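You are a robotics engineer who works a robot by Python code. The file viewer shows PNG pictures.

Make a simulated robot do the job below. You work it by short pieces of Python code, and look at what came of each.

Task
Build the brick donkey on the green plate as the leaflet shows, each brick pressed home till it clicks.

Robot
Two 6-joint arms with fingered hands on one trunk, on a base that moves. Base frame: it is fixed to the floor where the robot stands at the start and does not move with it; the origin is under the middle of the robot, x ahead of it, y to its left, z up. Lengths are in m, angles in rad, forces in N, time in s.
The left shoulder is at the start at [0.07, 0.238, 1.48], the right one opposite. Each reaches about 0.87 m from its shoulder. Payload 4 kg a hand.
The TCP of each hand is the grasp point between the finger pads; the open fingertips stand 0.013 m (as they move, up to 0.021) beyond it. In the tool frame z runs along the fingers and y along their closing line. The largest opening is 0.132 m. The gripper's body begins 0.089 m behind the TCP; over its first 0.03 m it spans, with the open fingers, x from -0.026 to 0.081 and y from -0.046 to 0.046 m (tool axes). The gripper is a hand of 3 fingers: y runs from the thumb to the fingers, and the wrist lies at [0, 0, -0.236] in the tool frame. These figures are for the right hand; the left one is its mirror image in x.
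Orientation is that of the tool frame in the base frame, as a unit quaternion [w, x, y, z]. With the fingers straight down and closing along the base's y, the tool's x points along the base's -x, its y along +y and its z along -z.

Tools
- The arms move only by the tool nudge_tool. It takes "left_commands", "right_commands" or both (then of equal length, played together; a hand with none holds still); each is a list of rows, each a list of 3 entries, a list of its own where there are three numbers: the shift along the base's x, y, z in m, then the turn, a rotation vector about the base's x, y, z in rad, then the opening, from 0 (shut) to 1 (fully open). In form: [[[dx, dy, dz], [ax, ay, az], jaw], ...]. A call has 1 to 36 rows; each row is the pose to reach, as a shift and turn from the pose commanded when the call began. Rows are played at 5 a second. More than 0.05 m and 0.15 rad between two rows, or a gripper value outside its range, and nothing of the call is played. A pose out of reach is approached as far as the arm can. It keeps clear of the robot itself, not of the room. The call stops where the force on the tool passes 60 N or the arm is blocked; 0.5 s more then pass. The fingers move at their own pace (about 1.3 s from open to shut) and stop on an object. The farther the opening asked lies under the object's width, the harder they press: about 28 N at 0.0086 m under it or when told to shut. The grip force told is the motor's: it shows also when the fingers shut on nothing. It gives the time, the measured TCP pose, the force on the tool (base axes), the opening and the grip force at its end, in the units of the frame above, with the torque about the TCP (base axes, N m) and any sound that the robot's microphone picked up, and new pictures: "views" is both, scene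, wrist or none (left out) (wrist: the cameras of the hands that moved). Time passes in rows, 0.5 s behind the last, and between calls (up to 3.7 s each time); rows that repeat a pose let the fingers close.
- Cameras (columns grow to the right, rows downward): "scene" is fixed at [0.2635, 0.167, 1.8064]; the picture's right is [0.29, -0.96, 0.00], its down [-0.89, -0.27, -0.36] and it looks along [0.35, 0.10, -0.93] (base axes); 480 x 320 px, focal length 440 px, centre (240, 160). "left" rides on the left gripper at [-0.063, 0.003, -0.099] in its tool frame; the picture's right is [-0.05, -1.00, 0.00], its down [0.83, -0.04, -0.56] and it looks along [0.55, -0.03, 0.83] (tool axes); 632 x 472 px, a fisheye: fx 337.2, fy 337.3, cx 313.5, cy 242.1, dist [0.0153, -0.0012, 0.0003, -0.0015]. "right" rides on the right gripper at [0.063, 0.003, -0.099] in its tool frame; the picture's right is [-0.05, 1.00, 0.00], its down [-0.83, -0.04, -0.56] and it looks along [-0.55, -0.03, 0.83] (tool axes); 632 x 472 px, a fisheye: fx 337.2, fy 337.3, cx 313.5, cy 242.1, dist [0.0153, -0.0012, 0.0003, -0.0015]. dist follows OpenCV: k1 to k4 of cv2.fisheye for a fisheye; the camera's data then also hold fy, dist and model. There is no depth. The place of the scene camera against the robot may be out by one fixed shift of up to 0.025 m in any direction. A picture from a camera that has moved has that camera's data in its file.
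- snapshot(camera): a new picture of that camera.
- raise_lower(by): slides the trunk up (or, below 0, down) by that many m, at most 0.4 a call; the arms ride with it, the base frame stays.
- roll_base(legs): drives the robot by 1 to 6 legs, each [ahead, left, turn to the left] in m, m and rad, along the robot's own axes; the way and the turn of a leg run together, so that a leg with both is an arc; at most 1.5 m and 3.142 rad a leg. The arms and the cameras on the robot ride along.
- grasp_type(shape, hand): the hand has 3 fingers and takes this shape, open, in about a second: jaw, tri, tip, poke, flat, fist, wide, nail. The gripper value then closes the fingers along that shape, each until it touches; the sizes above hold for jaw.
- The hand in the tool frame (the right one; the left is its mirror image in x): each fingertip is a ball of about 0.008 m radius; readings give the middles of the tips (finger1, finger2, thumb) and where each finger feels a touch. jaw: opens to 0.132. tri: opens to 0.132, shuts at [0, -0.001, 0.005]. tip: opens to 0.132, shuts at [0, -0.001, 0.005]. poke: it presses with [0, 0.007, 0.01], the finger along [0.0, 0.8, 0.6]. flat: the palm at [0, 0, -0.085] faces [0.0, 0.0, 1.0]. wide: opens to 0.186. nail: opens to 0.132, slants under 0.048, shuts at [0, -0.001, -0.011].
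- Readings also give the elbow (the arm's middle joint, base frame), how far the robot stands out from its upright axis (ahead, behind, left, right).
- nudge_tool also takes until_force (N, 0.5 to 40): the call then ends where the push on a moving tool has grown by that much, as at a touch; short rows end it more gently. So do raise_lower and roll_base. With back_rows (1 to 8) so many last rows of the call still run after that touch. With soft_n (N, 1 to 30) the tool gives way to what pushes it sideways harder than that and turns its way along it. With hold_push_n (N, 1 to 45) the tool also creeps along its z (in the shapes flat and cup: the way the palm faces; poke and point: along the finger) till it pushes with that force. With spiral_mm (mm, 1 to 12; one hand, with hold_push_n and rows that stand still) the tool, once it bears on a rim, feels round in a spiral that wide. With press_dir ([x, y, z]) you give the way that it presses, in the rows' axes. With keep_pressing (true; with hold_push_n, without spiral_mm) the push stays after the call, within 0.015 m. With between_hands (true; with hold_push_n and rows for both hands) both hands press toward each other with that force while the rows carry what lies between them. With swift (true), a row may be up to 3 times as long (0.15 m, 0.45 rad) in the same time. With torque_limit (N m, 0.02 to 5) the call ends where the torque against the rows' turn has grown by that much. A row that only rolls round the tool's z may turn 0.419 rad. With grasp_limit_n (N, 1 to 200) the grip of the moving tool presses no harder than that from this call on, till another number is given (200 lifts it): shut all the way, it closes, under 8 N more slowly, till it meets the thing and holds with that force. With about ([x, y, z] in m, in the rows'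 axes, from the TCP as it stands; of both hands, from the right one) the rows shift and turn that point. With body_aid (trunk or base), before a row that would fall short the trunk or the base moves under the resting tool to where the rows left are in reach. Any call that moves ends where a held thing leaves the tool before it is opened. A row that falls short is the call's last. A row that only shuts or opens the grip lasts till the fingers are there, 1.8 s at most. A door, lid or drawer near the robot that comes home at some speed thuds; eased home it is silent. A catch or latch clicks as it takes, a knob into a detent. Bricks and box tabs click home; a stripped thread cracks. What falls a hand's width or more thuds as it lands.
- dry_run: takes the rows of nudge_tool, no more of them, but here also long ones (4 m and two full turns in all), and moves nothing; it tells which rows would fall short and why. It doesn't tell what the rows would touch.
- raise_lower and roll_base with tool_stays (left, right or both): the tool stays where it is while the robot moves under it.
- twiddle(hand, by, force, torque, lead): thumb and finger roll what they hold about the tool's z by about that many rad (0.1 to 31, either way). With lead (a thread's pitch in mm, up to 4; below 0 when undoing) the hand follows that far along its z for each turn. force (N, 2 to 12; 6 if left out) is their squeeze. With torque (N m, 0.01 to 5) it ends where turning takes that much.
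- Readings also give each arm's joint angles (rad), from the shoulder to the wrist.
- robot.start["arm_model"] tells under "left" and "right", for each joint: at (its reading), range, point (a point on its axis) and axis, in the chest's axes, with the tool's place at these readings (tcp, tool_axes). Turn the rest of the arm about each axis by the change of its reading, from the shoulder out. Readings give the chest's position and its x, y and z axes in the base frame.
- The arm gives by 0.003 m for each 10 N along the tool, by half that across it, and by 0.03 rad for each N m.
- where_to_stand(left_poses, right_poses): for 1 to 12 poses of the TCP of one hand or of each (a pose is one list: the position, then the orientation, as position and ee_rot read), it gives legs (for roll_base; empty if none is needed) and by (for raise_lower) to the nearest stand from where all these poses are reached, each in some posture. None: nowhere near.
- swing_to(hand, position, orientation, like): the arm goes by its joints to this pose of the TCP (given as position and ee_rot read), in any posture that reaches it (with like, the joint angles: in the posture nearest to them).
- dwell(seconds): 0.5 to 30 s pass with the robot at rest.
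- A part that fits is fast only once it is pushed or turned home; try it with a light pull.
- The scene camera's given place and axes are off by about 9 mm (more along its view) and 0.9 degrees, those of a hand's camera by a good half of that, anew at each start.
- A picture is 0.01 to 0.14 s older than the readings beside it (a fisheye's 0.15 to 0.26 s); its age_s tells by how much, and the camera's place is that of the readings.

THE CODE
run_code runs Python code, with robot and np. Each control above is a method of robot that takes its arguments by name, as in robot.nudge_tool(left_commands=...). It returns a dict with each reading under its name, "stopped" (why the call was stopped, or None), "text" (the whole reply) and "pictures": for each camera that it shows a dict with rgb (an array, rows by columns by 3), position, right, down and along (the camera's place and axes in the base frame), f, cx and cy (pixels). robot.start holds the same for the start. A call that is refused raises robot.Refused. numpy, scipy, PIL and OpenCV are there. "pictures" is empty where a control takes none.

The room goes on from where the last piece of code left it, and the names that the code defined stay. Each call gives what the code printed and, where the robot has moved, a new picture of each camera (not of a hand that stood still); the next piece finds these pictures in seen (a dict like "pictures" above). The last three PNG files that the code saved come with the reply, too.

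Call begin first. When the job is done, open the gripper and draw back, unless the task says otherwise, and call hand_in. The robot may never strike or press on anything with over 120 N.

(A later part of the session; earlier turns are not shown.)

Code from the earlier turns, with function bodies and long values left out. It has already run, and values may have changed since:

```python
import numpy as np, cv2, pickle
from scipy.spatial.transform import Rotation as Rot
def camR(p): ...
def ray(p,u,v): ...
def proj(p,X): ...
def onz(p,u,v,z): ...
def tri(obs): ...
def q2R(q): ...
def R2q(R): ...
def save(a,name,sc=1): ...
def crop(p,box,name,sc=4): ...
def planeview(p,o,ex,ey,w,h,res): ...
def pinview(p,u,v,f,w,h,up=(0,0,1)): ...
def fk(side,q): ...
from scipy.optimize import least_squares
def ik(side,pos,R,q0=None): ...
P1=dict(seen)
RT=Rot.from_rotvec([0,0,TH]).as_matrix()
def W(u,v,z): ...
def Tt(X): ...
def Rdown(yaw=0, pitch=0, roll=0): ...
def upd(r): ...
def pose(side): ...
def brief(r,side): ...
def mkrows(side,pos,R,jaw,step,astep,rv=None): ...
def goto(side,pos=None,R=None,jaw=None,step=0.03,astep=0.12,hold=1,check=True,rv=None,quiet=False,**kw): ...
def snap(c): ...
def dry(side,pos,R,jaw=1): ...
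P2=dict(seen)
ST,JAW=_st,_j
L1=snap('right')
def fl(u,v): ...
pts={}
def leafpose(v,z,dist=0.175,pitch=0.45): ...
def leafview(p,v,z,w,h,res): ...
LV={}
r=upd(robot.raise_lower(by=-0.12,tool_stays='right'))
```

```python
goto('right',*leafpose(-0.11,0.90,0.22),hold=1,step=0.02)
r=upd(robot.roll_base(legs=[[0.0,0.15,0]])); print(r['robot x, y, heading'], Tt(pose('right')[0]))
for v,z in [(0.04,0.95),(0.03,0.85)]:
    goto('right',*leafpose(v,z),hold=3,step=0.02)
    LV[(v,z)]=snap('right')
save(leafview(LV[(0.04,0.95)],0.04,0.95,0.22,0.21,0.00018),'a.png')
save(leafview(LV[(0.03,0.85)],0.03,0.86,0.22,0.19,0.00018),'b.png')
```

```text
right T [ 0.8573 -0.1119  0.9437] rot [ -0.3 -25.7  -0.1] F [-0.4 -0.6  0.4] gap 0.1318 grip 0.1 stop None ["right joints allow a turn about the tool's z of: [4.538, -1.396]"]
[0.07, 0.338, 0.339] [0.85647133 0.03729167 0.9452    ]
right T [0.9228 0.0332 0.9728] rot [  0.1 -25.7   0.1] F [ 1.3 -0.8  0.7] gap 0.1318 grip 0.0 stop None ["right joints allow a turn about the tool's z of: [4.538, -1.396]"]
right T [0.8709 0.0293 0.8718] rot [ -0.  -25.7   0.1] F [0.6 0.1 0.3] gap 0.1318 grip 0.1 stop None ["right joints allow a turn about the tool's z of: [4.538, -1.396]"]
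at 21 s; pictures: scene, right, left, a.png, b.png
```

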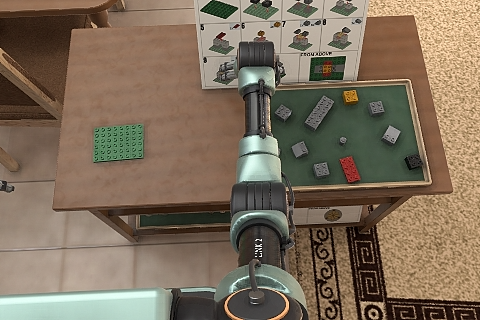

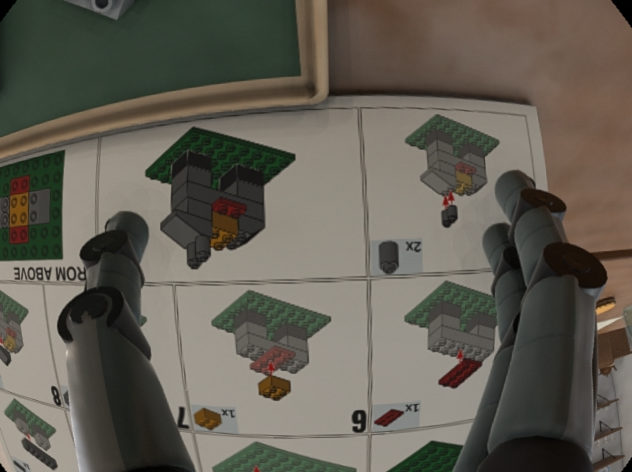

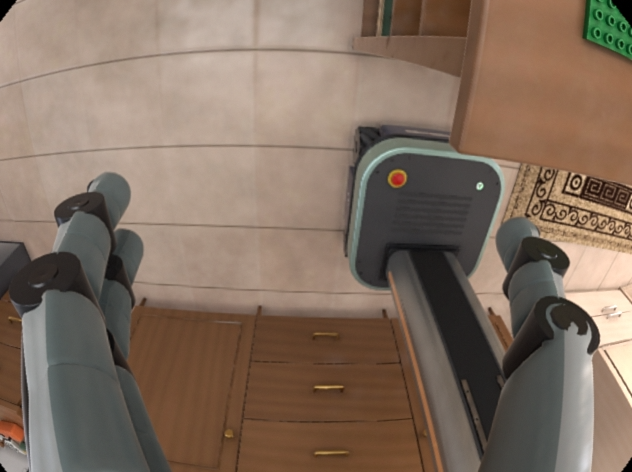

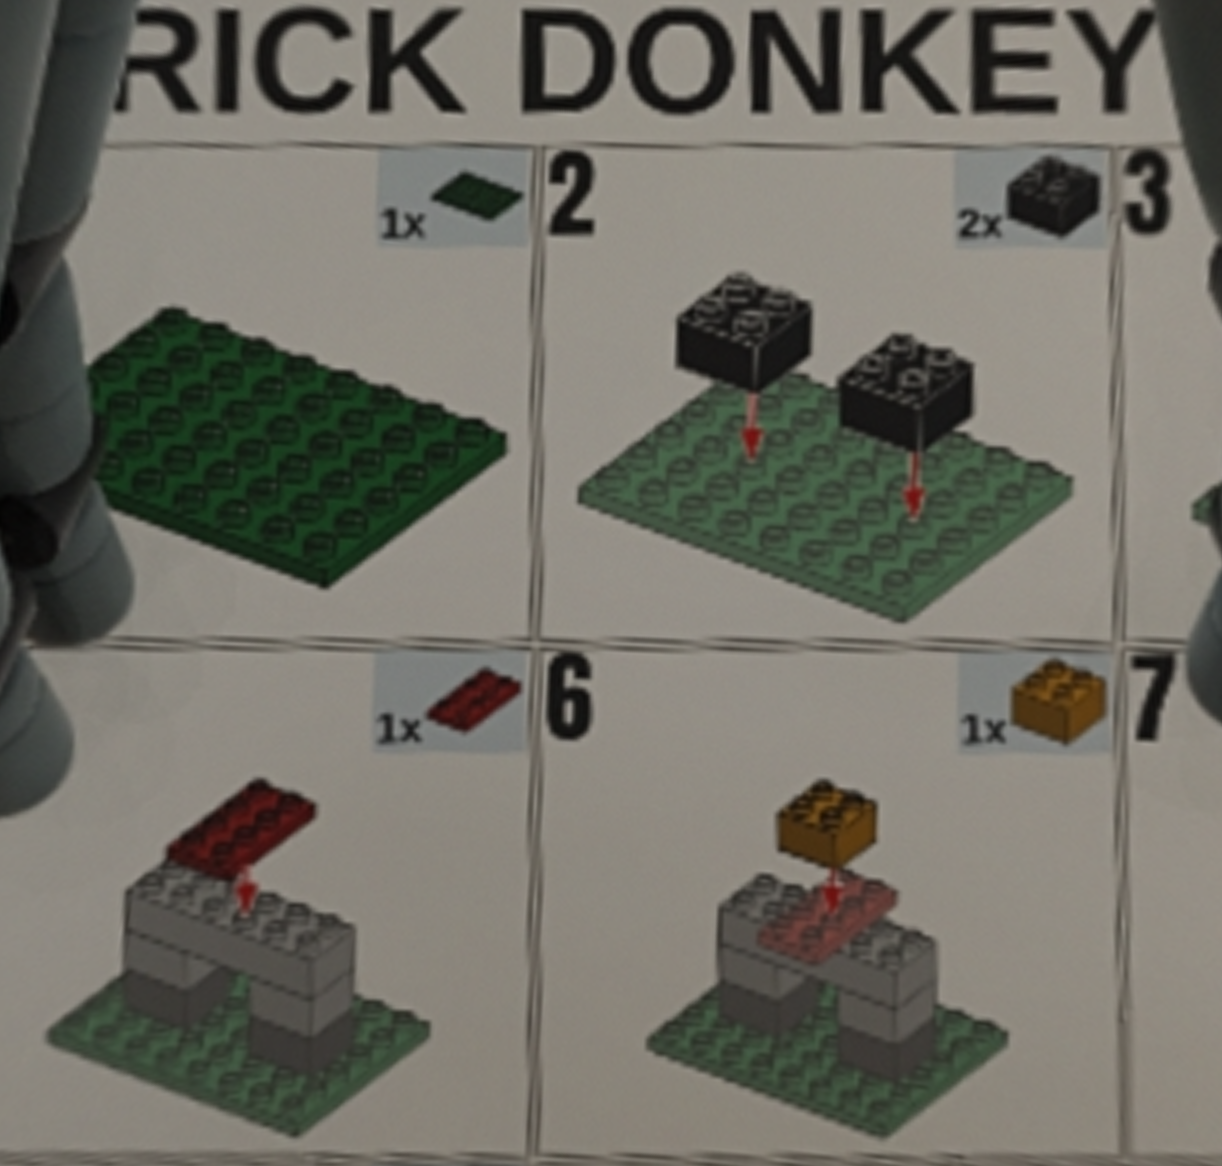

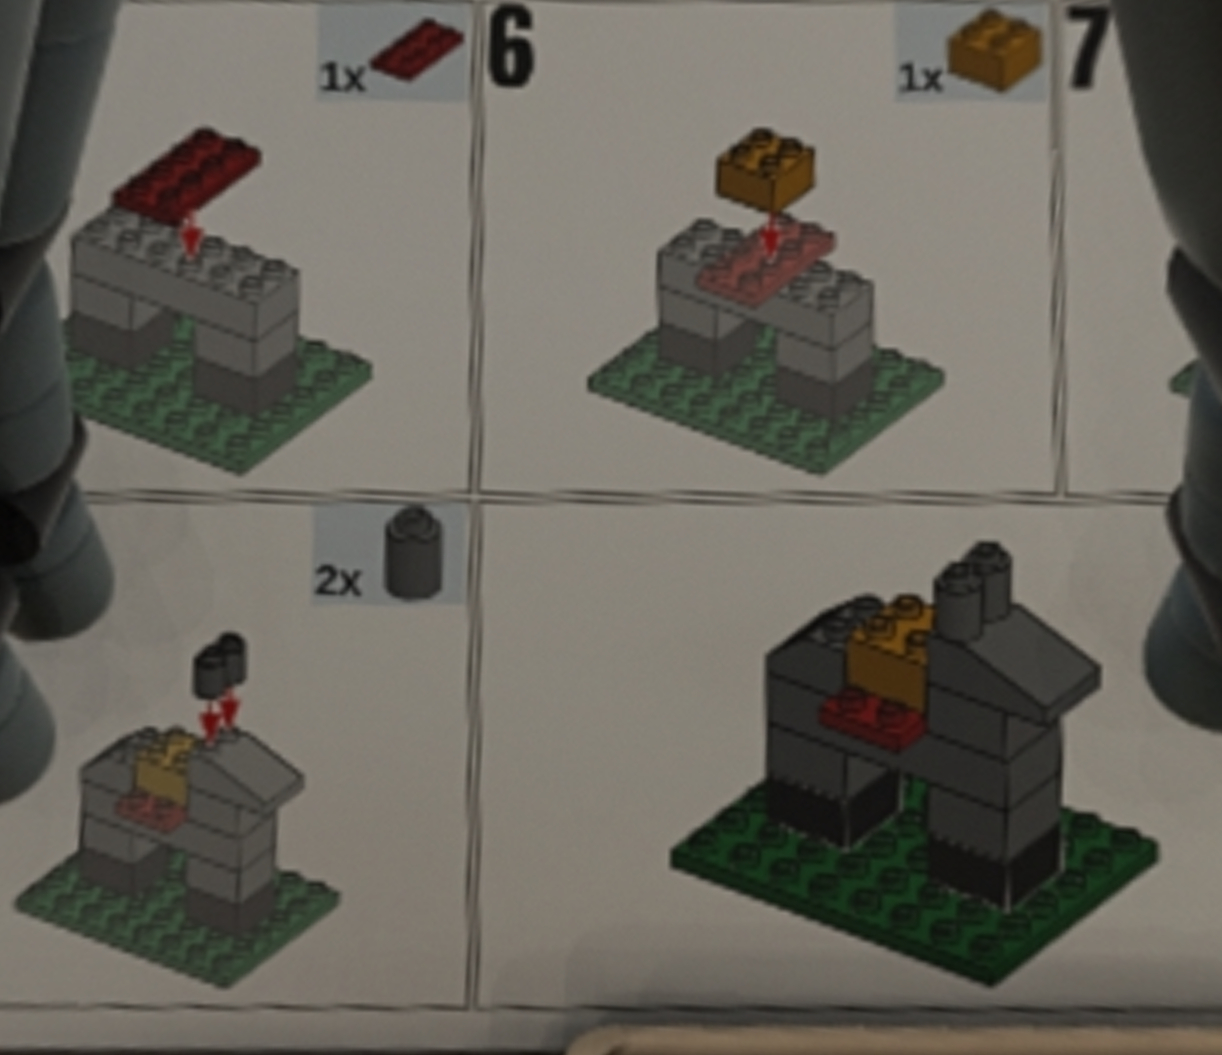

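```python
goto('right',W(0.75,0.0,0.95),Rdown(0,0.3))
goto('right',W(0.56,-0.03,0.91),Rdown(0,0.0))
r=upd(robot.roll_base(legs=[[0.0,-0.17,0]])); print(r['robot x, y, heading'], Tt(pose('left')[0]))
print(dry('left',W(0.70,0.37,0.90),Rdown(-np.pi/2)))
```

```text
right T [0.7503 0.0012 0.95  ] rot [  0.1 -17.5  -0.1] F [-0.1  0.   0.1] gap 0.1318 grip 0.1 stop None ["right joints allow a turn about the tool's z of: [4.538, -1.396]"]
right T [ 0.5597 -0.0295  0.9097] rot [ 0.2  0.3 -0.3] F [-0.2  0.6  0.7] gap 0.1318 grip 0.2 stop None ["right joints allow a turn about the tool's z of: [4.363, -1.571]"]
[0.1228, 0.1789, 0.343] [0.57146807 0.47693139 0.9268    ]
every row is in reach
left fingertips at the last pose, as now bent (base frame): [[0.612, 0.595, 0.895], [0.604, 0.618, 0.895], [0.468, 0.557, 0.896]]
at 27 s; pictures: scene, right, left
```

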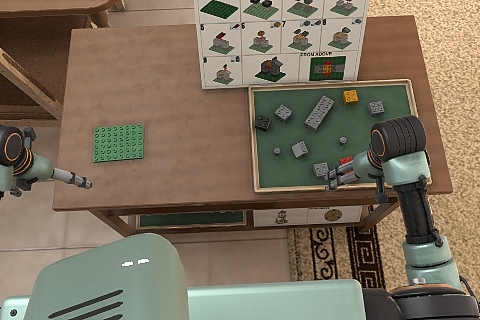

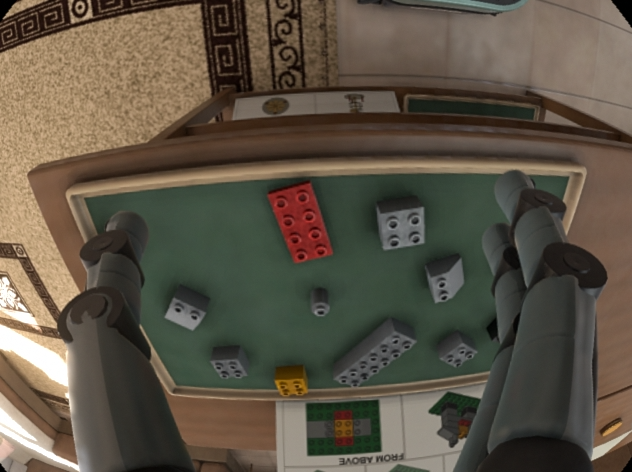

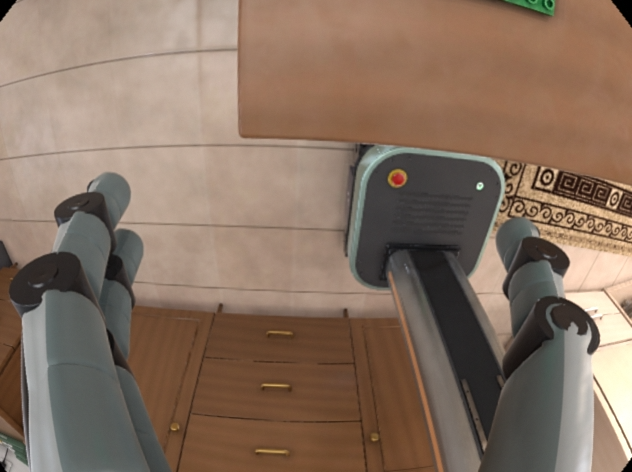

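```python
r=upd(robot.roll_base(legs=[[0.03,-0.05,0]])); print(r['robot x, y, heading'], Tt(pose('left')[0]))
r=goto('left',W(0.72,0.36,0.87),Rdown(-np.pi/2),hold=3)
print(r['left_joint angles'])
p=snap('left'); save(p['rgb'],'a.png',2)
```

```text
[0.1681, 0.1446, 0.344] [0.60380273 0.43020314 0.9262    ]
left T [0.7179 0.361  0.8694] rot [ -0.1   0.  -90.1] F [-0.3 -0.2  0.3] gap 0.132 grip 0.1 stop None ["left joints allow a turn about the tool's z of: [2.967, -2.967]"]
[0.318, 0.103, 0.0, 1.478, 0.101, -1.796, -0.019]
at 33 s; pictures: scene, right, left, a.png
```

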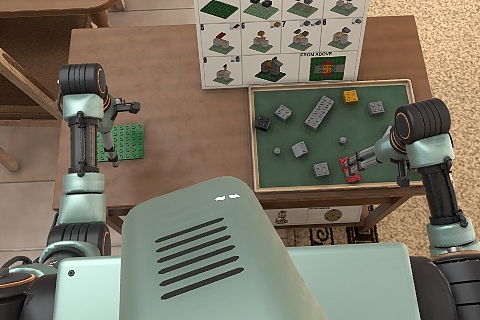

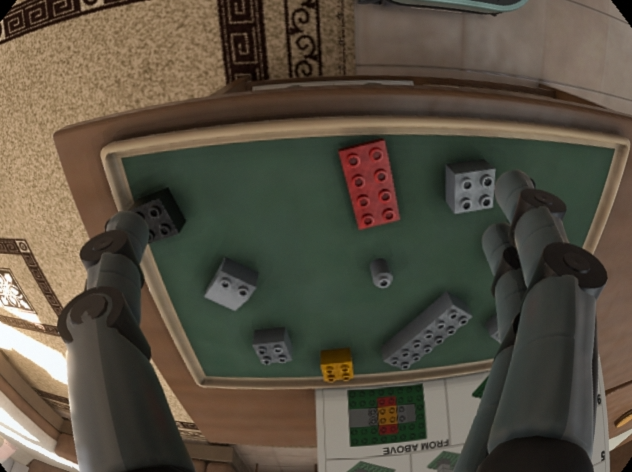

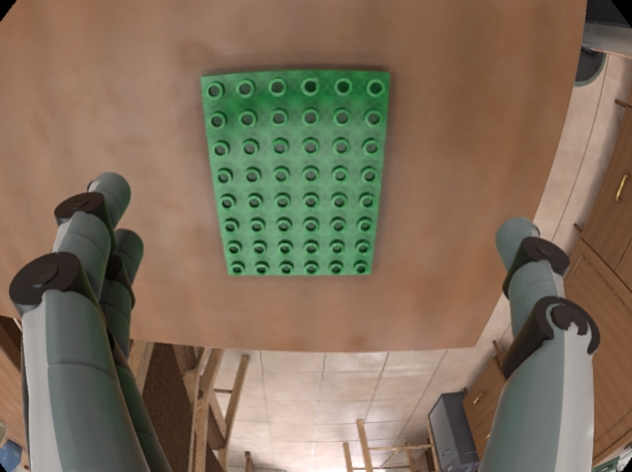

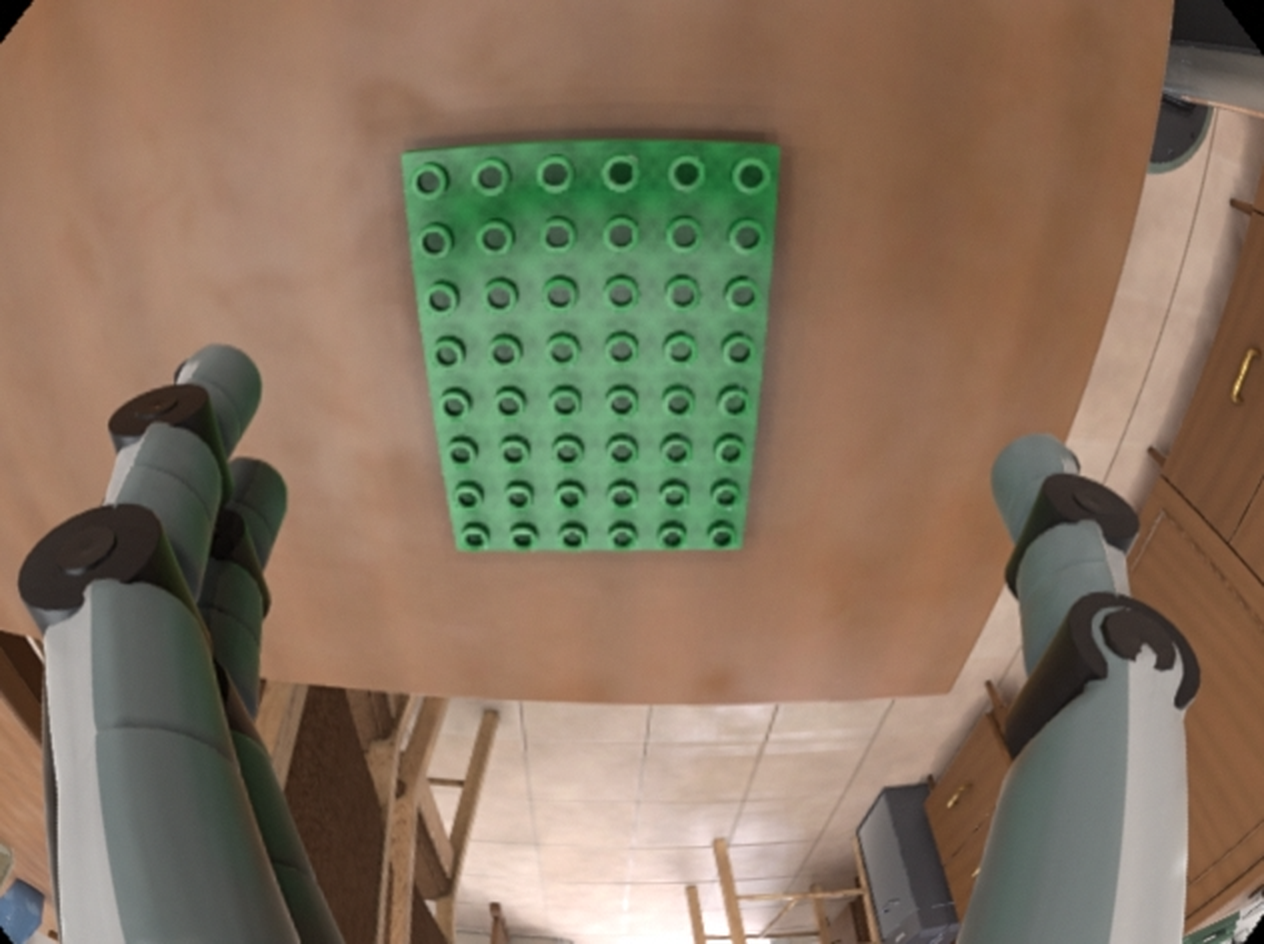

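```python
def shot(side='left'):
    r=robot.snapshot(camera=side); p=r['pictures'][side]
    if side+'_position' in r: upd(r)
    rr=ST['r']
    p['tp']=np.array(rr[side+'_position']); p['tq']=np.array(rr[side+'_ee_rot']); p['tips']=rr[side+'_fingertips']; p['q']=rr[side+'_joint angles']
    return p
r=robot.snapshot(camera='left'); print(r.keys()); print(r['pictures']['left']['position'],r['pictures']['left']['right'])
CAL=[shot()]
h=np.pi/2
for (u,v,z,yaw,pi_,ro) in [(0.72,0.36,0.82,-h,0,0),(0.75,0.39,0.84,-h,0,0),(0.70,0.34,0.84,-h,0,0),(0.73,0.365,0.84,-h,0,0.25),(0.73,0.375,0.84,-h,0.3,0),(0.73,0.365,0.84,-h/2,0,0),(0.73,0.365,0.84,0,0,0),(0.73,0.365,0.84,-h,0,-0.15),(0.73,0.365,0.84,-1.5*h,0,0),(0.73,0.365,0.84,-2*h,0,0),(0.73,0.365,0.84,-2*h,0.3,0),(0.73,0.365,0.84,-2.6*h,0,0)]:
    try:
        goto('left',W(u,v,z),Rdown(yaw,pi_,ro),hold=4); CAL.append(shot())
    except RuntimeError as e: print('skip')
pickle.dump(CAL,open('cal.pkl','wb'))
ims=[c['rgb'][::2,::2] for c in CAL]
while len(ims)%4: ims.append(ims[0]*0)
save(np.vstack([np.hstack(ims[i:i+4]) for i in range(0,len(ims),4)]),'a.png')
```

```text
dict_keys(['stopped', 'text', 'taken', 'pictures'])
[0.5842 0.5195 0.9689] [-9.264e-01 -3.767e-01  6.000e-04]
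left T [0.7215 0.3592 0.8211] rot [ -0.1   0.  -90.1] F [-0.7 -0.2  0. ] gap 0.132 grip 0.0 stop None ["left joints allow a turn about the tool's z of: [2.967, -2.967]"]
left T [0.75   0.3906 0.8407] rot [ -0.1   0.  -90.1] F [-0.7  0.2  0. ] gap 0.132 grip 0.0 stop None ["left joints allow a turn about the tool's z of: [2.967, -2.967]"]
left T [0.6997 0.3397 0.8416] rot [  0.2  -0.2 -89.8] F [ 0.5 -0.6  0.2] gap 0.132 grip 0.0 stop None ["left joints allow a turn about the tool's z of: [2.967, -2.967]"]
left T [0.7303 0.3644 0.838 ] rot [ 11.2  11.2 -89.7] F [-0.4  0.   0. ] gap 0.132 grip 0.1 stop None ["left joints allow a turn about the tool's z of: [2.967, -2.967]"]
left T [0.7282 0.3769 0.8408] rot [ 13.4 -13.3 -89. ] F [-0.1 -0.4  0.4] gap 0.132 grip 0.0 stop None ["left joints allow a turn about the tool's z of: [2.967, -2.967]"]
left T [0.7304 0.3641 0.8392] rot [  0.2  -0.2 -45.1] F [-0.1  0.6  0.4] gap 0.132 grip 0.1 stop None ["left joints allow a turn about the tool's z of: [3.665, -2.094]"]
left T [0.7314 0.365  0.8399] rot [ 0.1 -0.1 -0.1] F [0.7 0.4 0.2] gap 0.132 grip 0.0 stop None ["left joints allow a turn about the tool's z of: [4.538, -1.396]"]
left T [0.7297 0.365  0.8385] rot [ -6.7  -6.5 -89.6] F [0.  0.6 0. ] gap 0.132 grip 0.1 stop None ["left joints allow a turn about the tool's z of: [2.967, -2.967]"]
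left T [0.7292 0.3646 0.8426] rot [  -0.3    0.  -134.9] F [-0.7  0.  -0.2] gap 0.132 grip 0.0 stop None ["left joints allow a turn about the tool's z of: [2.094, -3.84]"]
left T [0.7289 0.366  0.8392] rot [2.000e-01 1.000e-01 1.799e+02] F [-0.7  0.2 -0.1] gap 0.132 grip 0.1 stop None ["left joints allow a turn about the tool's z of: [1.396, -4.538]"]
left T [0.7317 0.3648 0.8398] rot [-2.720e+01 -1.000e-01  1.778e+02] F [-0.2  0.5 -0.6] gap 0.132 grip 0.1 stop None ["left joints allow a turn about the tool's z of: [1.396, -4.538]"]
left T [0.7291 0.3645 0.8408] rot [ -0.2   0.3 125.8] F [ 0.1 -0.   0. ] gap 0.132 grip 0.0 stop None ["left joints allow a turn about the tool's z of: [0.349, -5.411]"]
at 57 s; pictures: scene, left, a.png
```

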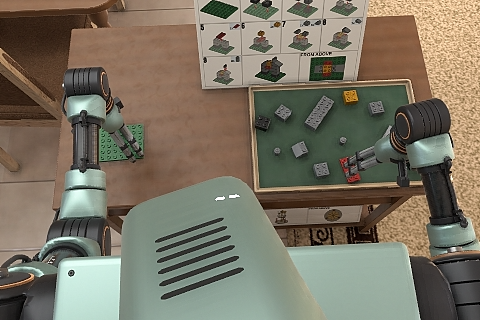

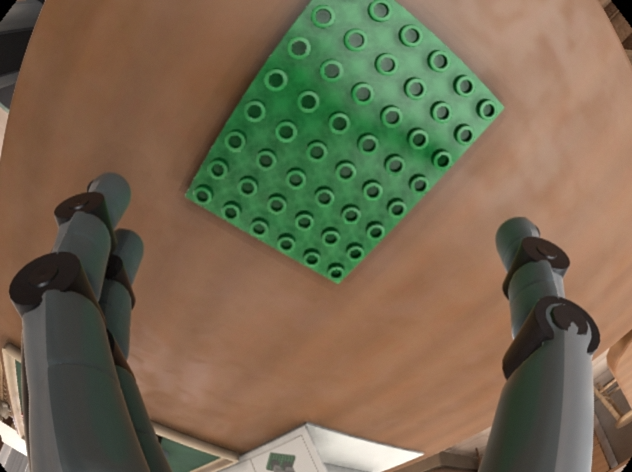

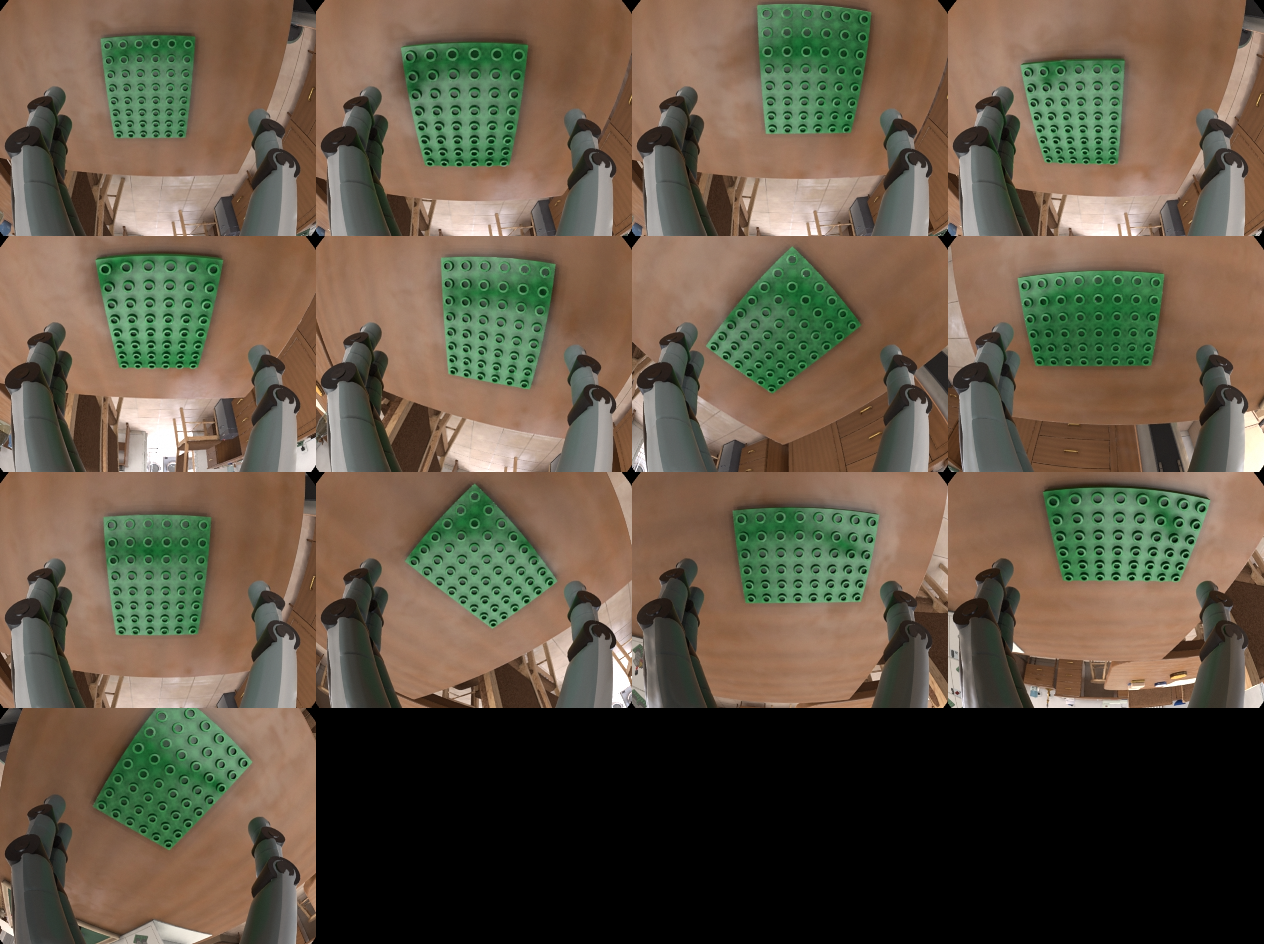

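```python
def topview(p,u,v,z,w,h,res): # picture: right=-v, down=-u
    return planeview(p,W(u,v,z),W(0,-1,0),W(-1,0,0),w,h,res)
ims=[topview(CAL[i],0.73,0.365,0.78,0.16,0.13,0.00025) for i in (1,7,10,4)]
save(np.vstack([np.hstack(ims[:2]),np.hstack(ims[2:])]),'a.png')
crop(CAL[1],(220,70,380,200),'b.png',7)
```

```text
at 57 s; pictures: a.png, b.png
```

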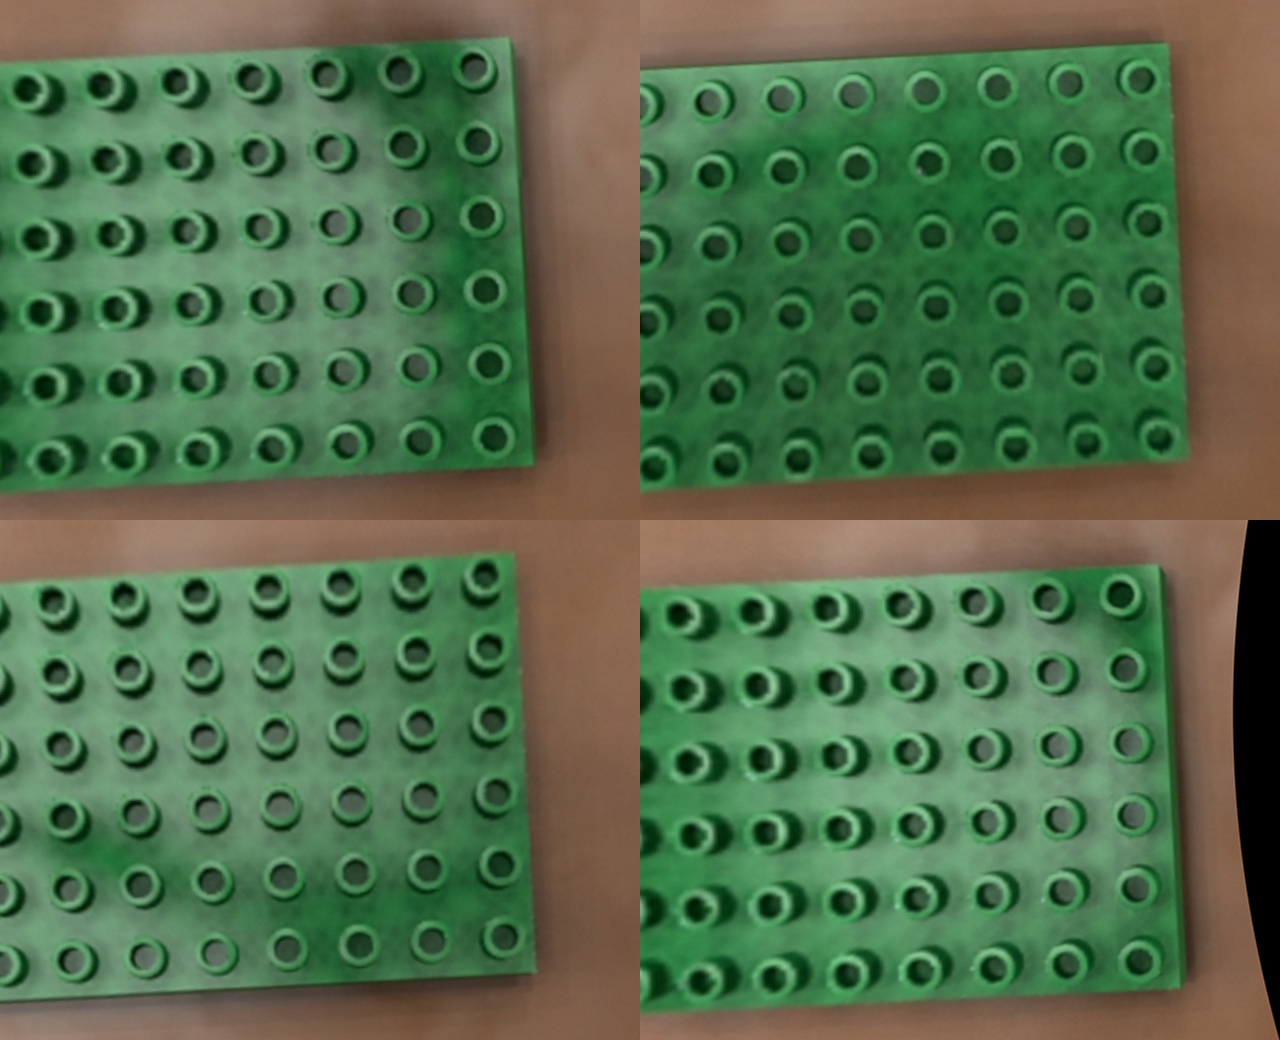

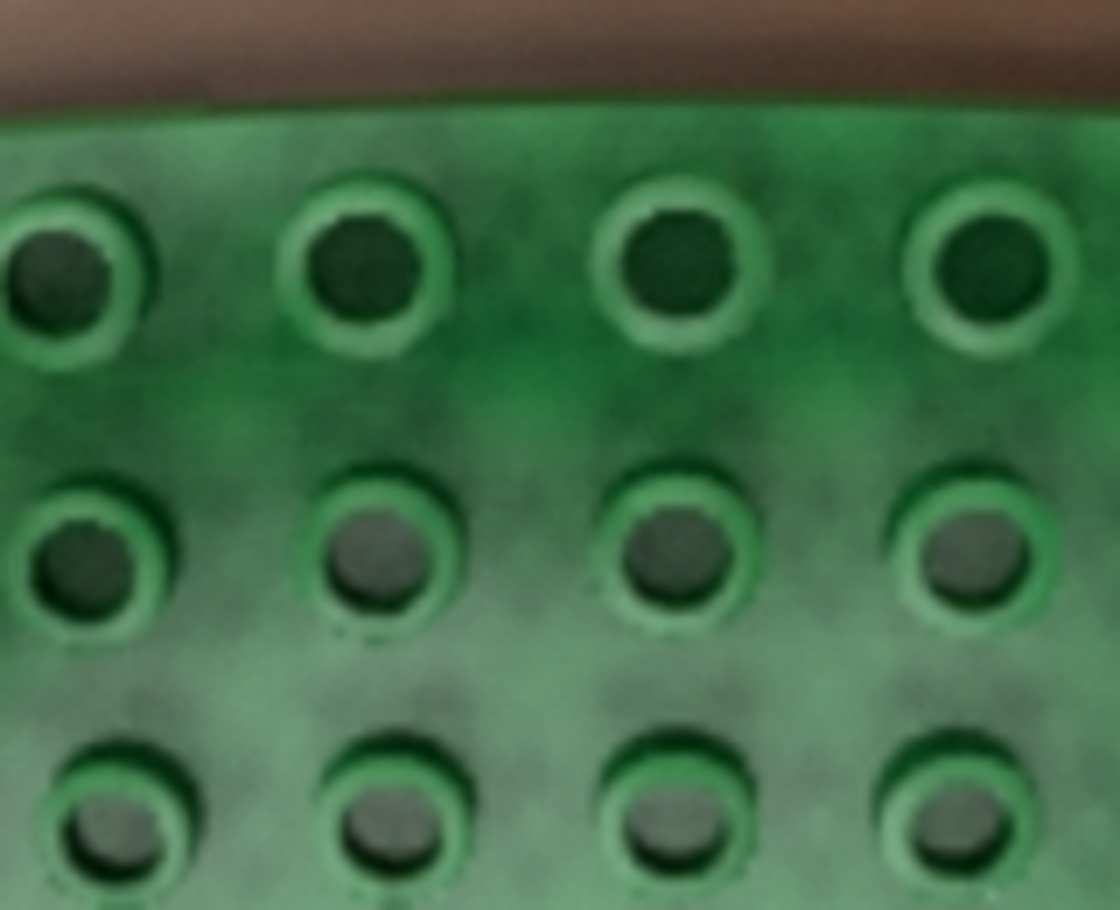

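```python
def ringtpl(pitch_px,ri=0.185,ro=0.285):
    n=int(pitch_px*0.36); y,x=np.mgrid[-n:n+1,-n:n+1]; r=np.hypot(x,y)/pitch_px
    sg=0.03
    t=np.exp(-((r-(ri+ro)/2)/0.04)**2/2)
    m=((r<0.345)&(r>0.10)).astype(np.float32)
    t=(t-(t*m).sum()/m.sum())*m
    return (t/np.abs(t).sum()).astype(np.float32)
def subpix(S,i,j):
    dx=(S[i,j+1]-S[i,j-1])/2/(2*S[i,j]-S[i,j+1]-S[i,j-1]+1e-12); dy=(S[i+1,j]-S[i-1,j])/2/(2*S[i,j]-S[i+1,j]-S[i-1,j]+1e-12)
    return j+dx,i+dy
from scipy.ndimage import maximum_filter
def det0(p,z=0.797,pitch=0.016):
    res=0.00025; w,hh=0.19,0.16; u0,v0=0.73,0.368
    im=topview(p,u0,v0,z,w,hh,res).astype(np.float32)
    g=np.log(im[...,1]+10); S=cv2.filter2D(g,-1,ringtpl(pitch/res))
    green=cv2.blur((im[...,1]>im[...,0]*1.05).astype(np.float32),(41,41))>0.9
    mx=(S==maximum_filter(S,45))&green; mx[:3]=0;mx[-3:]=0;mx[:,:3]=0;mx[:,-3:]=0
    ij=np.argwhere(mx); ij=ij[np.argsort(-S[mx])][:48]
    out=[]
    for i,j in ij:
        x,y=subpix(S,i,j); out.append([u0-((y+.5)*res-hh/2),v0-((x+.5)*res-w/2),z,S[i,j]])
    return np.array(out),im
D=[]
for c in CAL:
    o,im=det0(c); D.append(o); print(len(o),np.round(o[:,:2].mean(0),4),np.round(o[:,:2].std(0),4),np.round(o[:,3].min(),3),np.round(np.median(o[:,3]),3))
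```

```text
48 [0.7284 0.378 ] [0.0279 0.0372] 0.132 0.169
48 [0.7298 0.3745] [0.0281 0.0361] 0.046 0.245
48 [0.7267 0.377 ] [0.0277 0.0371] 0.099 0.209
48 [0.7278 0.3763] [0.0277 0.037 ] 0.145 0.219
48 [0.7276 0.3733] [0.028  0.0366] 0.062 0.243
48 [0.7253 0.3776] [0.0276 0.0368] 0.096 0.224
48 [0.7308 0.3765] [0.0276 0.0372] 0.118 0.21
48 [0.7338 0.3791] [0.0275 0.037 ] 0.159 0.206
48 [0.7271 0.3777] [0.0279 0.0373] 0.091 0.195
48 [0.7245 0.3787] [0.0278 0.037 ] 0.155 0.228
48 [0.7252 0.3821] [0.0275 0.0368] 0.142 0.244
47 [0.7221 0.38  ] [0.0272 0.0361] 0.203 0.299
48 [0.7289 0.3846] [0.0275 0.0365] 0.073 0.227
at 57 s; pictures: none, as the robot has not moved
```

```python
OBS=[]
for c,o in zip(CAL,D):
    cen=np.median(o[:,:2],0)*0+o[:,:2].mean(0)
    best=None
    a=np.radians(2.6); R2=np.array([[np.cos(a),-np.sin(a)],[np.sin(a),np.cos(a)]])
    for du in np.arange(-.004,.0041,.001):
        for dv in np.arange(-.004,.0041,.001):
            g=(o[:,:2]-cen-[du,dv])@R2/0.0162+[2.5,3.5]; e=np.linalg.norm(g-np.round(g),axis=1)
            sc=np.minimum(e,0.25).sum()
            if best is None or sc<best[0]: best=(sc,g,e)
    _,g,e=best; ok=(e<0.2)&(o[:,3]>0.1)
    gi=np.round(g[ok])-[2.5,3.5]
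    px=proj(c,o[ok,:3]@RT.T)
    OBS.append((gi,px)); print(ok.sum(),gi.min(0),gi.max(0))
# nominal mount
mounts=[(q2R(c['tq']).T@camR(c), q2R(c['tq']).T@(c['position']-c['tp'])) for c in CAL]
print(np.round([m[1] for m in mounts],4))
Rm0=Rot.from_matrix([m[0] for m in mounts]).mean().as_matrix(); tm0=np.mean([m[1] for m in mounts],0)
print(np.round([np.degrees(Rot.from_matrix(Rm0.T@m[0]).as_rotvec()) for m in mounts],2))
def withcam(p,Rc,tc):
    q=dict(p); q['position']=tc; q['right'],q['down'],q['along']=Rc.T; return q
# per-view PnP
def pnp(p,X,px,R0_,t0_):
    def f(x):
        R=Rot.from_rotvec(x[:3]).as_matrix()@R0_
        return (proj(p,X@R.T+t0_+x[3:])-px).ravel()
    r=least_squares(f,np.zeros(6),loss='soft_l1',f_scale=0.3,x_scale=[1,1,1,.1,.1,.1])
    return Rot.from_rotvec(r.x[:3]).as_matrix()@R0_,t0_+r.x[3:],r.fun
for c,(gi,px) in zip(CAL,OBS):
    X=np.c_[gi*0.016,np.zeros(len(gi))]
    R,t,e=pnp(c,X,px,RT,W(.73,.378,.797)); print(np.round(Tt(t),4),np.round(np.degrees(Rot.from_matrix(RT.T@R).as_rotvec()),2),np.round(np.sqrt(np.mean(e**2)),3))
```

```text
48 [-2.5 -3.5] [2.5 3.5]
46 [-2.5 -3.5] [2.5 3.5]
47 [-2.5 -3.5] [2.5 3.5]
48 [-2.5 -3.5] [2.5 3.5]
47 [-2.5 -3.5] [2.5 3.5]
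47 [-2.5 -3.5] [2.5 3.5]
48 [-2.5 -3.5] [2.5 3.5]
48 [-2.5 -3.5] [2.5 3.5]
46 [-2.5 -3.5] [2.5 3.5]
48 [-2.5 -3.5] [2.5 3.5]
48 [-2.5 -3.5] [2.5 3.5]
47 [-2.5 -3.5] [2.5 3.5]
46 [-2.5 -3.5] [2.5 3.5]
[[-0.0626  0.0045 -0.0994]
 [-0.0625  0.0034 -0.0987]
 [-0.062   0.0019 -0.099 ]
 [-0.0626  0.0018 -0.0973]
 [-0.0628  0.0021 -0.0996]
 [-0.0619  0.0035 -0.0977]
 [-0.0617  0.0033 -0.0985]
 [-0.0622  0.0033 -0.0975]
 [-0.0639  0.0019 -0.0998]
 [-0.0636  0.003  -0.098 ]
 [-0.0625  0.004  -0.0971]
 [-0.0628  0.0043 -0.0981]
 [-0.0624  0.0033 -0.098 ]]
[[-0.01 -0.05 -0.01]
 [-0.06 -0.1  -0.05]
 [-0.05  0.01  0.04]
 [ 0.18  0.12  0.07]
 [-0.06 -0.11 -0.03]
 [ 0.01 -0.01 -0.08]
 [ 0.12 -0.01  0.1 ]
 [ 0.01  0.03 -0.  ]
 [ 0.04 -0.02 -0.06]
 [ 0.04  0.01 -0.08]
 [-0.1   0.05  0.15]
 [-0.09 -0.12 -0.08]
 [-0.02  0.21  0.04]]
[0.7282 0.3766 0.8002] [-0.3  -0.54  2.94] 0.088
[0.7279 0.3762 0.7993] [-0.04 -0.63  2.94] 0.092
[0.7271 0.3763 0.7992] [-0.34 -0.6   2.95] 0.126
[0.7274 0.3752 0.7986] [-0.17 -0.44  2.91] 0.073
[0.7279 0.3728 0.7979] [-0.18 -0.62  2.73] 0.094
[0.725  0.3771 0.7981] [-0.31 -0.51  2.99] 0.112
[0.7314 0.3758 0.799 ] [ 0.2  -0.69  2.81] 0.108
[0.7343 0.3789 0.7981] [ 0.55 -0.23  2.88] 0.102
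[0.7272 0.3765 0.8001] [-0.35 -0.51  3.11] 0.095
[0.724  0.3779 0.7992] [-0.64 -0.12  3.05] 0.097
[0.7248 0.3821 0.798 ] [-0.63  0.36  3.04] 0.101
[0.7226 0.3813 0.7974] [-0.76  0.13  2.81] 0.105
[0.7283 0.3861 0.7991] [-0.14  0.86  2.91] 0.126
at 57 s; pictures: none, as the robot has not moved
```

```python
def ba(mode,fixpitch=None):
    def f(x):
        dR=Rot.from_rotvec(x[:3]).as_matrix(); dt=x[3:6]
        Rp=RT@Rot.from_rotvec(x[6:9]).as_matrix(); tp=W(.728,.378,.799)+x[9:12]; pit=fixpitch or 0.016+x[12]
        out=[]
        for c,(gi,px) in zip(CAL,OBS):
            if mode=='cam': Rc,tc=camR(c),c['position']
            else: Rt=q2R(c['tq']); Rc,tc=Rt@Rm0,c['tp']+Rt@tm0
            q=withcam(c,Rc@dR,tc+Rc@dt)
            X=np.c_[gi*pit,np.zeros(len(gi))]@Rp.T+tp
            out.append((proj(q,X)-px).ravel())
        return np.concatenate(out)
    r=least_squares(f,np.zeros(13),x_scale=[1,1,1,.1,.1,.1,1,1,1,.1,.1,.1,.01])
    x=r.x; print(mode,'rms',np.sqrt(np.mean(r.fun**2)),'dR',np.round(np.degrees(x[:3]),2),'dt',np.round(x[3:6],4),'plate rot',np.round(np.degrees(x[6:9]),2),'pos',np.round(Tt(W(.728,.378,.799)+x[9:12]),4),'pitch',0.016+x[12])
    return x
xc=ba('cam'); xt=ba('tcp'); xc2=ba('cam',0.016)
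```

```text
cam rms 1.2114523615820463 dR [ 0.06  0.52 -0.21] dt [-0.0032 -0.0007  0.0083] plate rot [-0.24 -0.08  3.45] pos [0.7292 0.3807 0.7898] pitch 0.016211421721494552
tcp rms 1.1920625141429868 dR [0.25 0.18 0.03] dt [-0.0026 -0.0012  0.0117] plate rot [-0.36 -0.02  3.07] pos [0.7298 0.3808 0.7885] pitch 0.01597690098281259
cam rms 1.2394375876991681 dR [ 0.11  0.4  -0.25] dt [-0.0028 -0.0006  0.0095] plate rot [-0.16 -0.15  3.41] pos [0.7292 0.3806 0.7904] pitch 0.016
at 57 s; pictures: none, as the robot has not moved
```

```python
PN=[]
for c,(gi,px) in zip(CAL,OBS):
    X=np.c_[gi*0.016,np.zeros(len(gi))]
    R,t,e=pnp(c,X,px,RT,W(.73,.378,.797))
    PN.append((camR(c).T@R,camR(c).T@(t-c['position'])))  # plate in camera
def ba2(mode,fixs=False):
    def f(x):
        Rm=Rm0@Rot.from_rotvec(x[:3]).as_matrix(); tm=tm0+x[3:6]
        Rp=RT@Rot.from_rotvec(x[6:9]).as_matrix(); tp=W(.728,.378,.799)+x[9:12]; sc=1 if fixs else 1+x[12]
        out=[]
        for c,(Ro,to) in zip(CAL,PN):
            Rc=Rp@Ro.T; tc=tp-Rc@to*sc
            Rt=Rc@Rm.T; tt=tc-Rt@tm
            if mode=='cam': Rr=camR(c)@Rm0.T; tr=c['position']-Rr@tm0
            elif mode=='tcp': Rr,tr=q2R(c['tq']),c['tp']
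            out.append(np.r_[(tt-tr)/0.0005,Rot.from_matrix(Rt@Rr.T).as_rotvec()/0.002])
        return np.concatenate(out+[[x[12]*1e-3]])
    r=least_squares(f,np.zeros(13)); x=r.x; E=r.fun[:-1].reshape(-1,6)*[.5,.5,.5,.115,.115,.115]
    sd=np.sqrt(np.diag(np.linalg.inv(r.jac.T@r.jac)))
    print(mode,'res mm/deg',np.round(E.std(0),2),'dR',np.round(np.degrees(x[:3]),2),'tm',np.round(tm0+x[3:6],4),'sd',np.round(sd[3:6],4),'plate rot',np.round(np.degrees(x[6:9]),2),'pos',np.round(Tt(W(.728,.378,.799)+x[9:12]),4),'scale',1+x[12],sd[12])
    return x,E
x1,E1=ba2('cam'); x2,E2=ba2('tcp'); x3,E3=ba2('cam',True); x4,E4=ba2('tcp',True)
print(np.round(E3,2)); print(np.round(E4,2))
```

```text
cam res mm/deg [0.45 0.67 0.54 0.08 0.1  0.07] dR [-0.27  0.44  0.47] tm [-0.0592  0.0063 -0.0899] sd [0.0005 0.0003 0.0012] plate rot [-0.01  0.06  2.81] pos [0.7294 0.3807 0.789 ] scale 1.0132371794880934 0.007770866494458902
tcp res mm/deg [0.69 0.31 0.57 0.11 0.1  0.08] dR [-0.27  0.58  0.35] tm [-0.0583  0.0066 -0.0873] sd [0.0005 0.0003 0.0012] plate rot [-0.01  0.14  2.99] pos [0.7297 0.3808 0.7882] scale 1.000988596455154 0.00777086118069768
cam res mm/deg [0.41 0.71 0.58 0.08 0.1  0.07] dR [-0.27  0.44  0.47] tm [-0.0585  0.0062 -0.0888] sd [0.0002 0.0003 0.0011] plate rot [-0.01  0.06  2.81] pos [0.7294 0.3805 0.7898] scale 1.0 1000.0
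tcp res mm/deg [0.69 0.31 0.57 0.11 0.1  0.08] dR [-0.27  0.58  0.35] tm [-0.0583  0.0066 -0.0872] sd [0.0002 0.0003 0.0011] plate rot [-0.01  0.14  2.99] pos [0.7297 0.3808 0.7882] scale 1.0 1000.0
[[ 0.05 -0.98 -1.06  0.05 -0.01  0.01]
 [-0.4  -0.37 -0.07 -0.23 -0.02  0.02]
 [ 0.85 -0.33 -0.24  0.06  0.06  0.01]
 [-0.21  0.7   0.64 -0.04 -0.15  0.05]
 [-0.46  0.82 -0.24 -0.09  0.01  0.06]
 [ 0.44 -1.31 -0.12  0.03 -0.05 -0.11]
 [ 0.12  0.19  0.2   0.    0.14  0.15]
 [-0.1  -0.3   1.13  0.05  0.06  0.08]
 [ 0.13  0.76 -0.55  0.09  0.   -0.06]
 [ 0.63  0.72 -0.26  0.04 -0.08 -0.09]
 [-0.27  0.11  0.95  0.   -0.05 -0.08]
 [-0.56  0.76 -0.33  0.03  0.21 -0.05]
 [-0.2  -0.8  -0.05  0.01 -0.15  0.05]]
[[ 1.76 -0.28  0.01  0.07 -0.02 -0.  ]
 [ 0.22  0.15  0.36 -0.13 -0.07  0.  ]
 [-0.43  0.13  0.46  0.09  0.13 -0.02]
 [-1.22 -0.01 -0.55 -0.25 -0.07  0.06]
 [-0.76 -0.02  0.92 -0.01  0.01  0.  ]
 [ 0.5  -0.4  -0.76  0.07 -0.07 -0.04]
 [ 0.02  0.9   0.22 -0.06  0.1   0.07]
 [ 0.   -0.02  0.2   0.06  0.14  0.1 ]
 [-0.42 -0.29  0.99  0.08 -0.05  0.  ]
 [ 0.11  0.12 -0.66 -0.05 -0.07 -0.02]
 [ 0.29  0.   -0.15  0.1  -0.04 -0.17]
 [-0.45 -0.21 -0.66 -0.09  0.15 -0.1 ]
 [ 0.38 -0.06 -0.39  0.1  -0.17  0.14]]
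at 57 s; pictures: none, as the robot has not moved
```

```python
xm=(x3+x4)/2
Rm=Rm0@Rot.from_rotvec(xm[:3]).as_matrix(); tm=tm0+xm[3:6]
def toolcam(p,Rm_=None,tm_=None): return withcam(p,Rm if Rm_ is None else Rm_,tm if tm_ is None else tm_)
def ballpts(q,c,r,n=60):
    d=np.array(c)-q['position']; L=np.linalg.norm(d); d/=L; a=np.cross(d,[0,1,0.1]); a/=np.linalg.norm(a); b=np.cross(d,a)
    th=np.linspace(0,2*np.pi,n)[:,None]; rr=r*np.sqrt(1-(r/L)**2)
    return proj(q,np.array(c)-d*r*r/L+rr*(np.cos(th)*a+np.sin(th)*b))
def overlay(p,curves,box,sc,name=None,gain=1.0):
    im=np.clip(p['rgb'][box[1]:box[3],box[0]:box[2]].astype(float)*gain,0,255).astype(np.uint8)
    im=cv2.resize(im,None,fx=sc,fy=sc,interpolation=cv2.INTER_CUBIC)
    for pts,col in curves:
        q=((np.asarray(pts)-box[:2]+0.5)*sc-0.5)
        cv2.polylines(im,[np.round(q*16).astype(np.int32)],False,col,1,cv2.LINE_AA,4)
    if name: save(im,name)
    return im
c=CAL[1]; cur=[]
for t in c['tips']:
    cur.append((ballpts(toolcam(c),t,0.008),(255,0,0))); cur.append((ballpts(toolcam(c,Rm0,tm0),t,0.008),(0,0,255)))
a=overlay(c,cur,(60,150,190,300),5); b=overlay(c,cur,(470,150,600,300),5); save(np.hstack([a,b]),'a.png')
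```

```text
at 57 s; pictures: a.png
```

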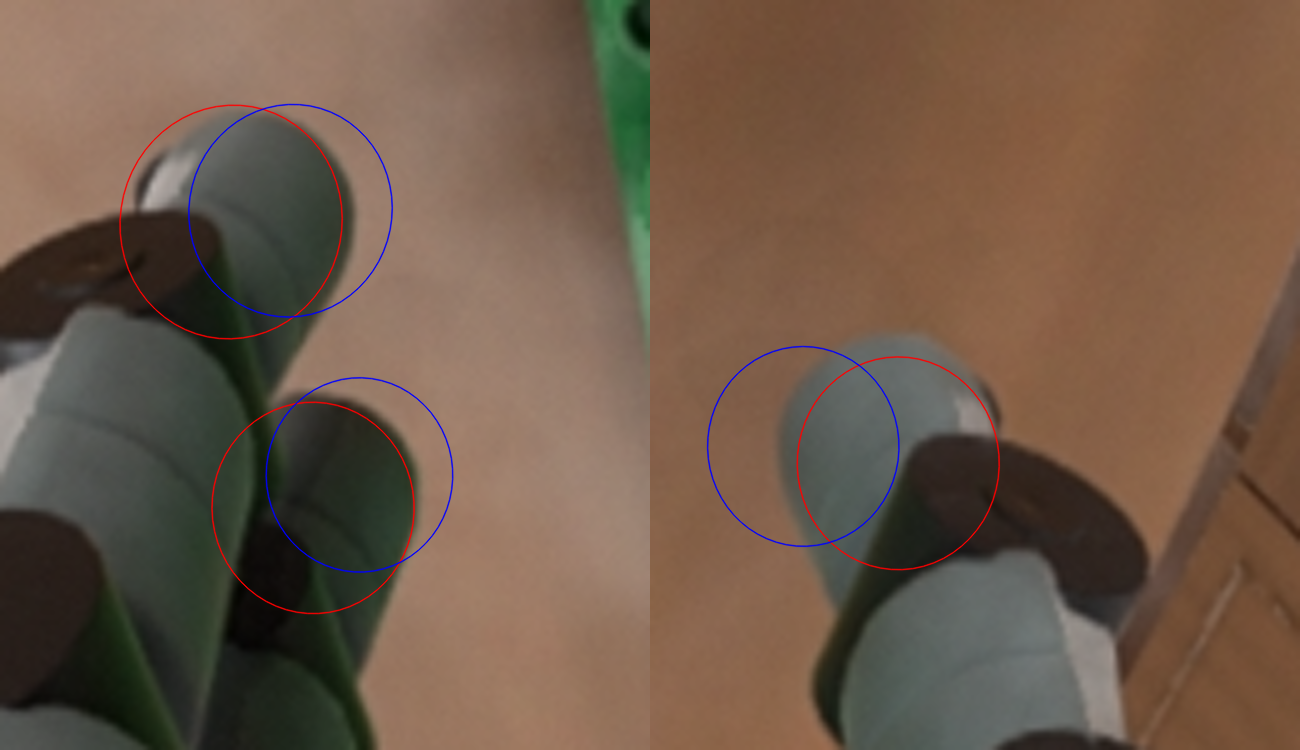

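```python
goto('left',W(0.73,0.30,0.86),Rdown(-h),jaw=0.25,rv=None)
r=goto('left',W(0.73,0.27,0.81),Rdown(-h),jaw=0.25,hold=3)
print(r['left_fingertips'])
A=shot()
r=goto('left',W(0.73,0.27,0.78),None,step=0.001,until_force=2.0,hold=0)
print(r['text'])
B=shot()
r=upd(robot.dwell(seconds=1)); brief(r,'left')
```

```text
left T [0.7309 0.2995 0.8592] rot [ -0.2   0.4 -89.6] F [ 0.1  0.3 -0.7] gap 0.0321 grip 0.0 stop None ["left joints allow a turn about the tool's z of: [2.967, -2.967]"]
left T [0.7313 0.2681 0.807 ] rot [  0.   -0.5 -90.2] F [-1.2  0.1 -0.5] gap 0.0321 grip 0.0 stop None ["left joints allow a turn about the tool's z of: [2.967, -2.967]"]
[[-0.0125, 0.0245, 0.0047], [0.0117, 0.0238, 0.0048], [-0.0005, -0.0255, 0.005]]
left T [0.7278 0.2718 0.7945] rot [ -0.1  -0.4 -90.2] F [ 0.2 -0.3  0.3] gap 0.0321 grip 0.0 stop stopped in row 17 (left hand): the force on the tool changed by as much as was asked; the commanded pose now lies on the row's line, as far along as the tool got ["left joints allow a turn about the tool's z of: [2.967, -2.967]", "stopped in row 17 (left hand): the force on the tool changed by as much as was asked; the commanded pose now lies on the row's line, as far along as the tool got"]
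t: 66.8
left_position: [0.598, 0.496, 0.7945]
left_ee_rot: [0.003, 0.581, 0.814, 0.0]
left_wrist_force: [0.3, -0.2, 0.3]
left_ft_torque: [-0.01, 0.02, 0.0]
left_finger_gap: 0.0321
left_grip_force: 0.0
left_shape: jaw
left_fingertips: [[-0.0125, 0.0245, 0.0047], [0.0117, 0.0238, 0.0048], [-0.0005, -0.0255, 0.005]]
left_joint angles: [0.346, -0.108, 0.0, 1.197, -0.096, -1.539, 0.026]
left_elbow: [0.2969, 0.4032, 1.0699]
right_position: [0.6395, -0.0388, 0.9078]
right_ee_rot: [-0.003, -0.165, 0.986, 0.002]
right_wrist_force: [1.0, -1.0, 0.1]
right_ft_torque: [-0.01, -0.01, -0.05]
right_finger_gap: 0.1318
right_grip_force: 0.2
right_shape: jaw
right_fingertips: [[0.0119, 0.0742, 0.0046], [-0.0115, 0.0738, 0.0051], [0.0003, -0.0746, 0.0043]]
right_joint angles: [-0.079, 0.456, 0.0, 2.023, 0.485, -1.899, -1.354]
right_elbow: [0.3721, -0.1861, 1.0712]
left joints allow a turn about the tool's z of: [2.967, -2.967]
trunk travel left (down, up): [-0.806, 0.134]
robot x, y, heading: [0.1679, 0.1447, 0.346]
stands out: [0.586, 0.27, 0.297, 0.448]
chest position: [0.1718, 0.1443, 1.3603]
chest axes: [[0.9417, 0.3364, -0.0022], [-0.3364, 0.9417, 0.0006], [0.0022, 0.0002, 1.0]]
stopped in row 17 (left hand): the force on the tool changed by as much as was asked; the commanded pose now lies on the row's line, as far along as the tool got
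left T [0.7278 0.2716 0.7946] rot [  0.   -0.5 -90.2] F [-0.2  0.2 -0.1] gap 0.0321 grip 0.1 stop None []
at 68 s; pictures: scene, left
```

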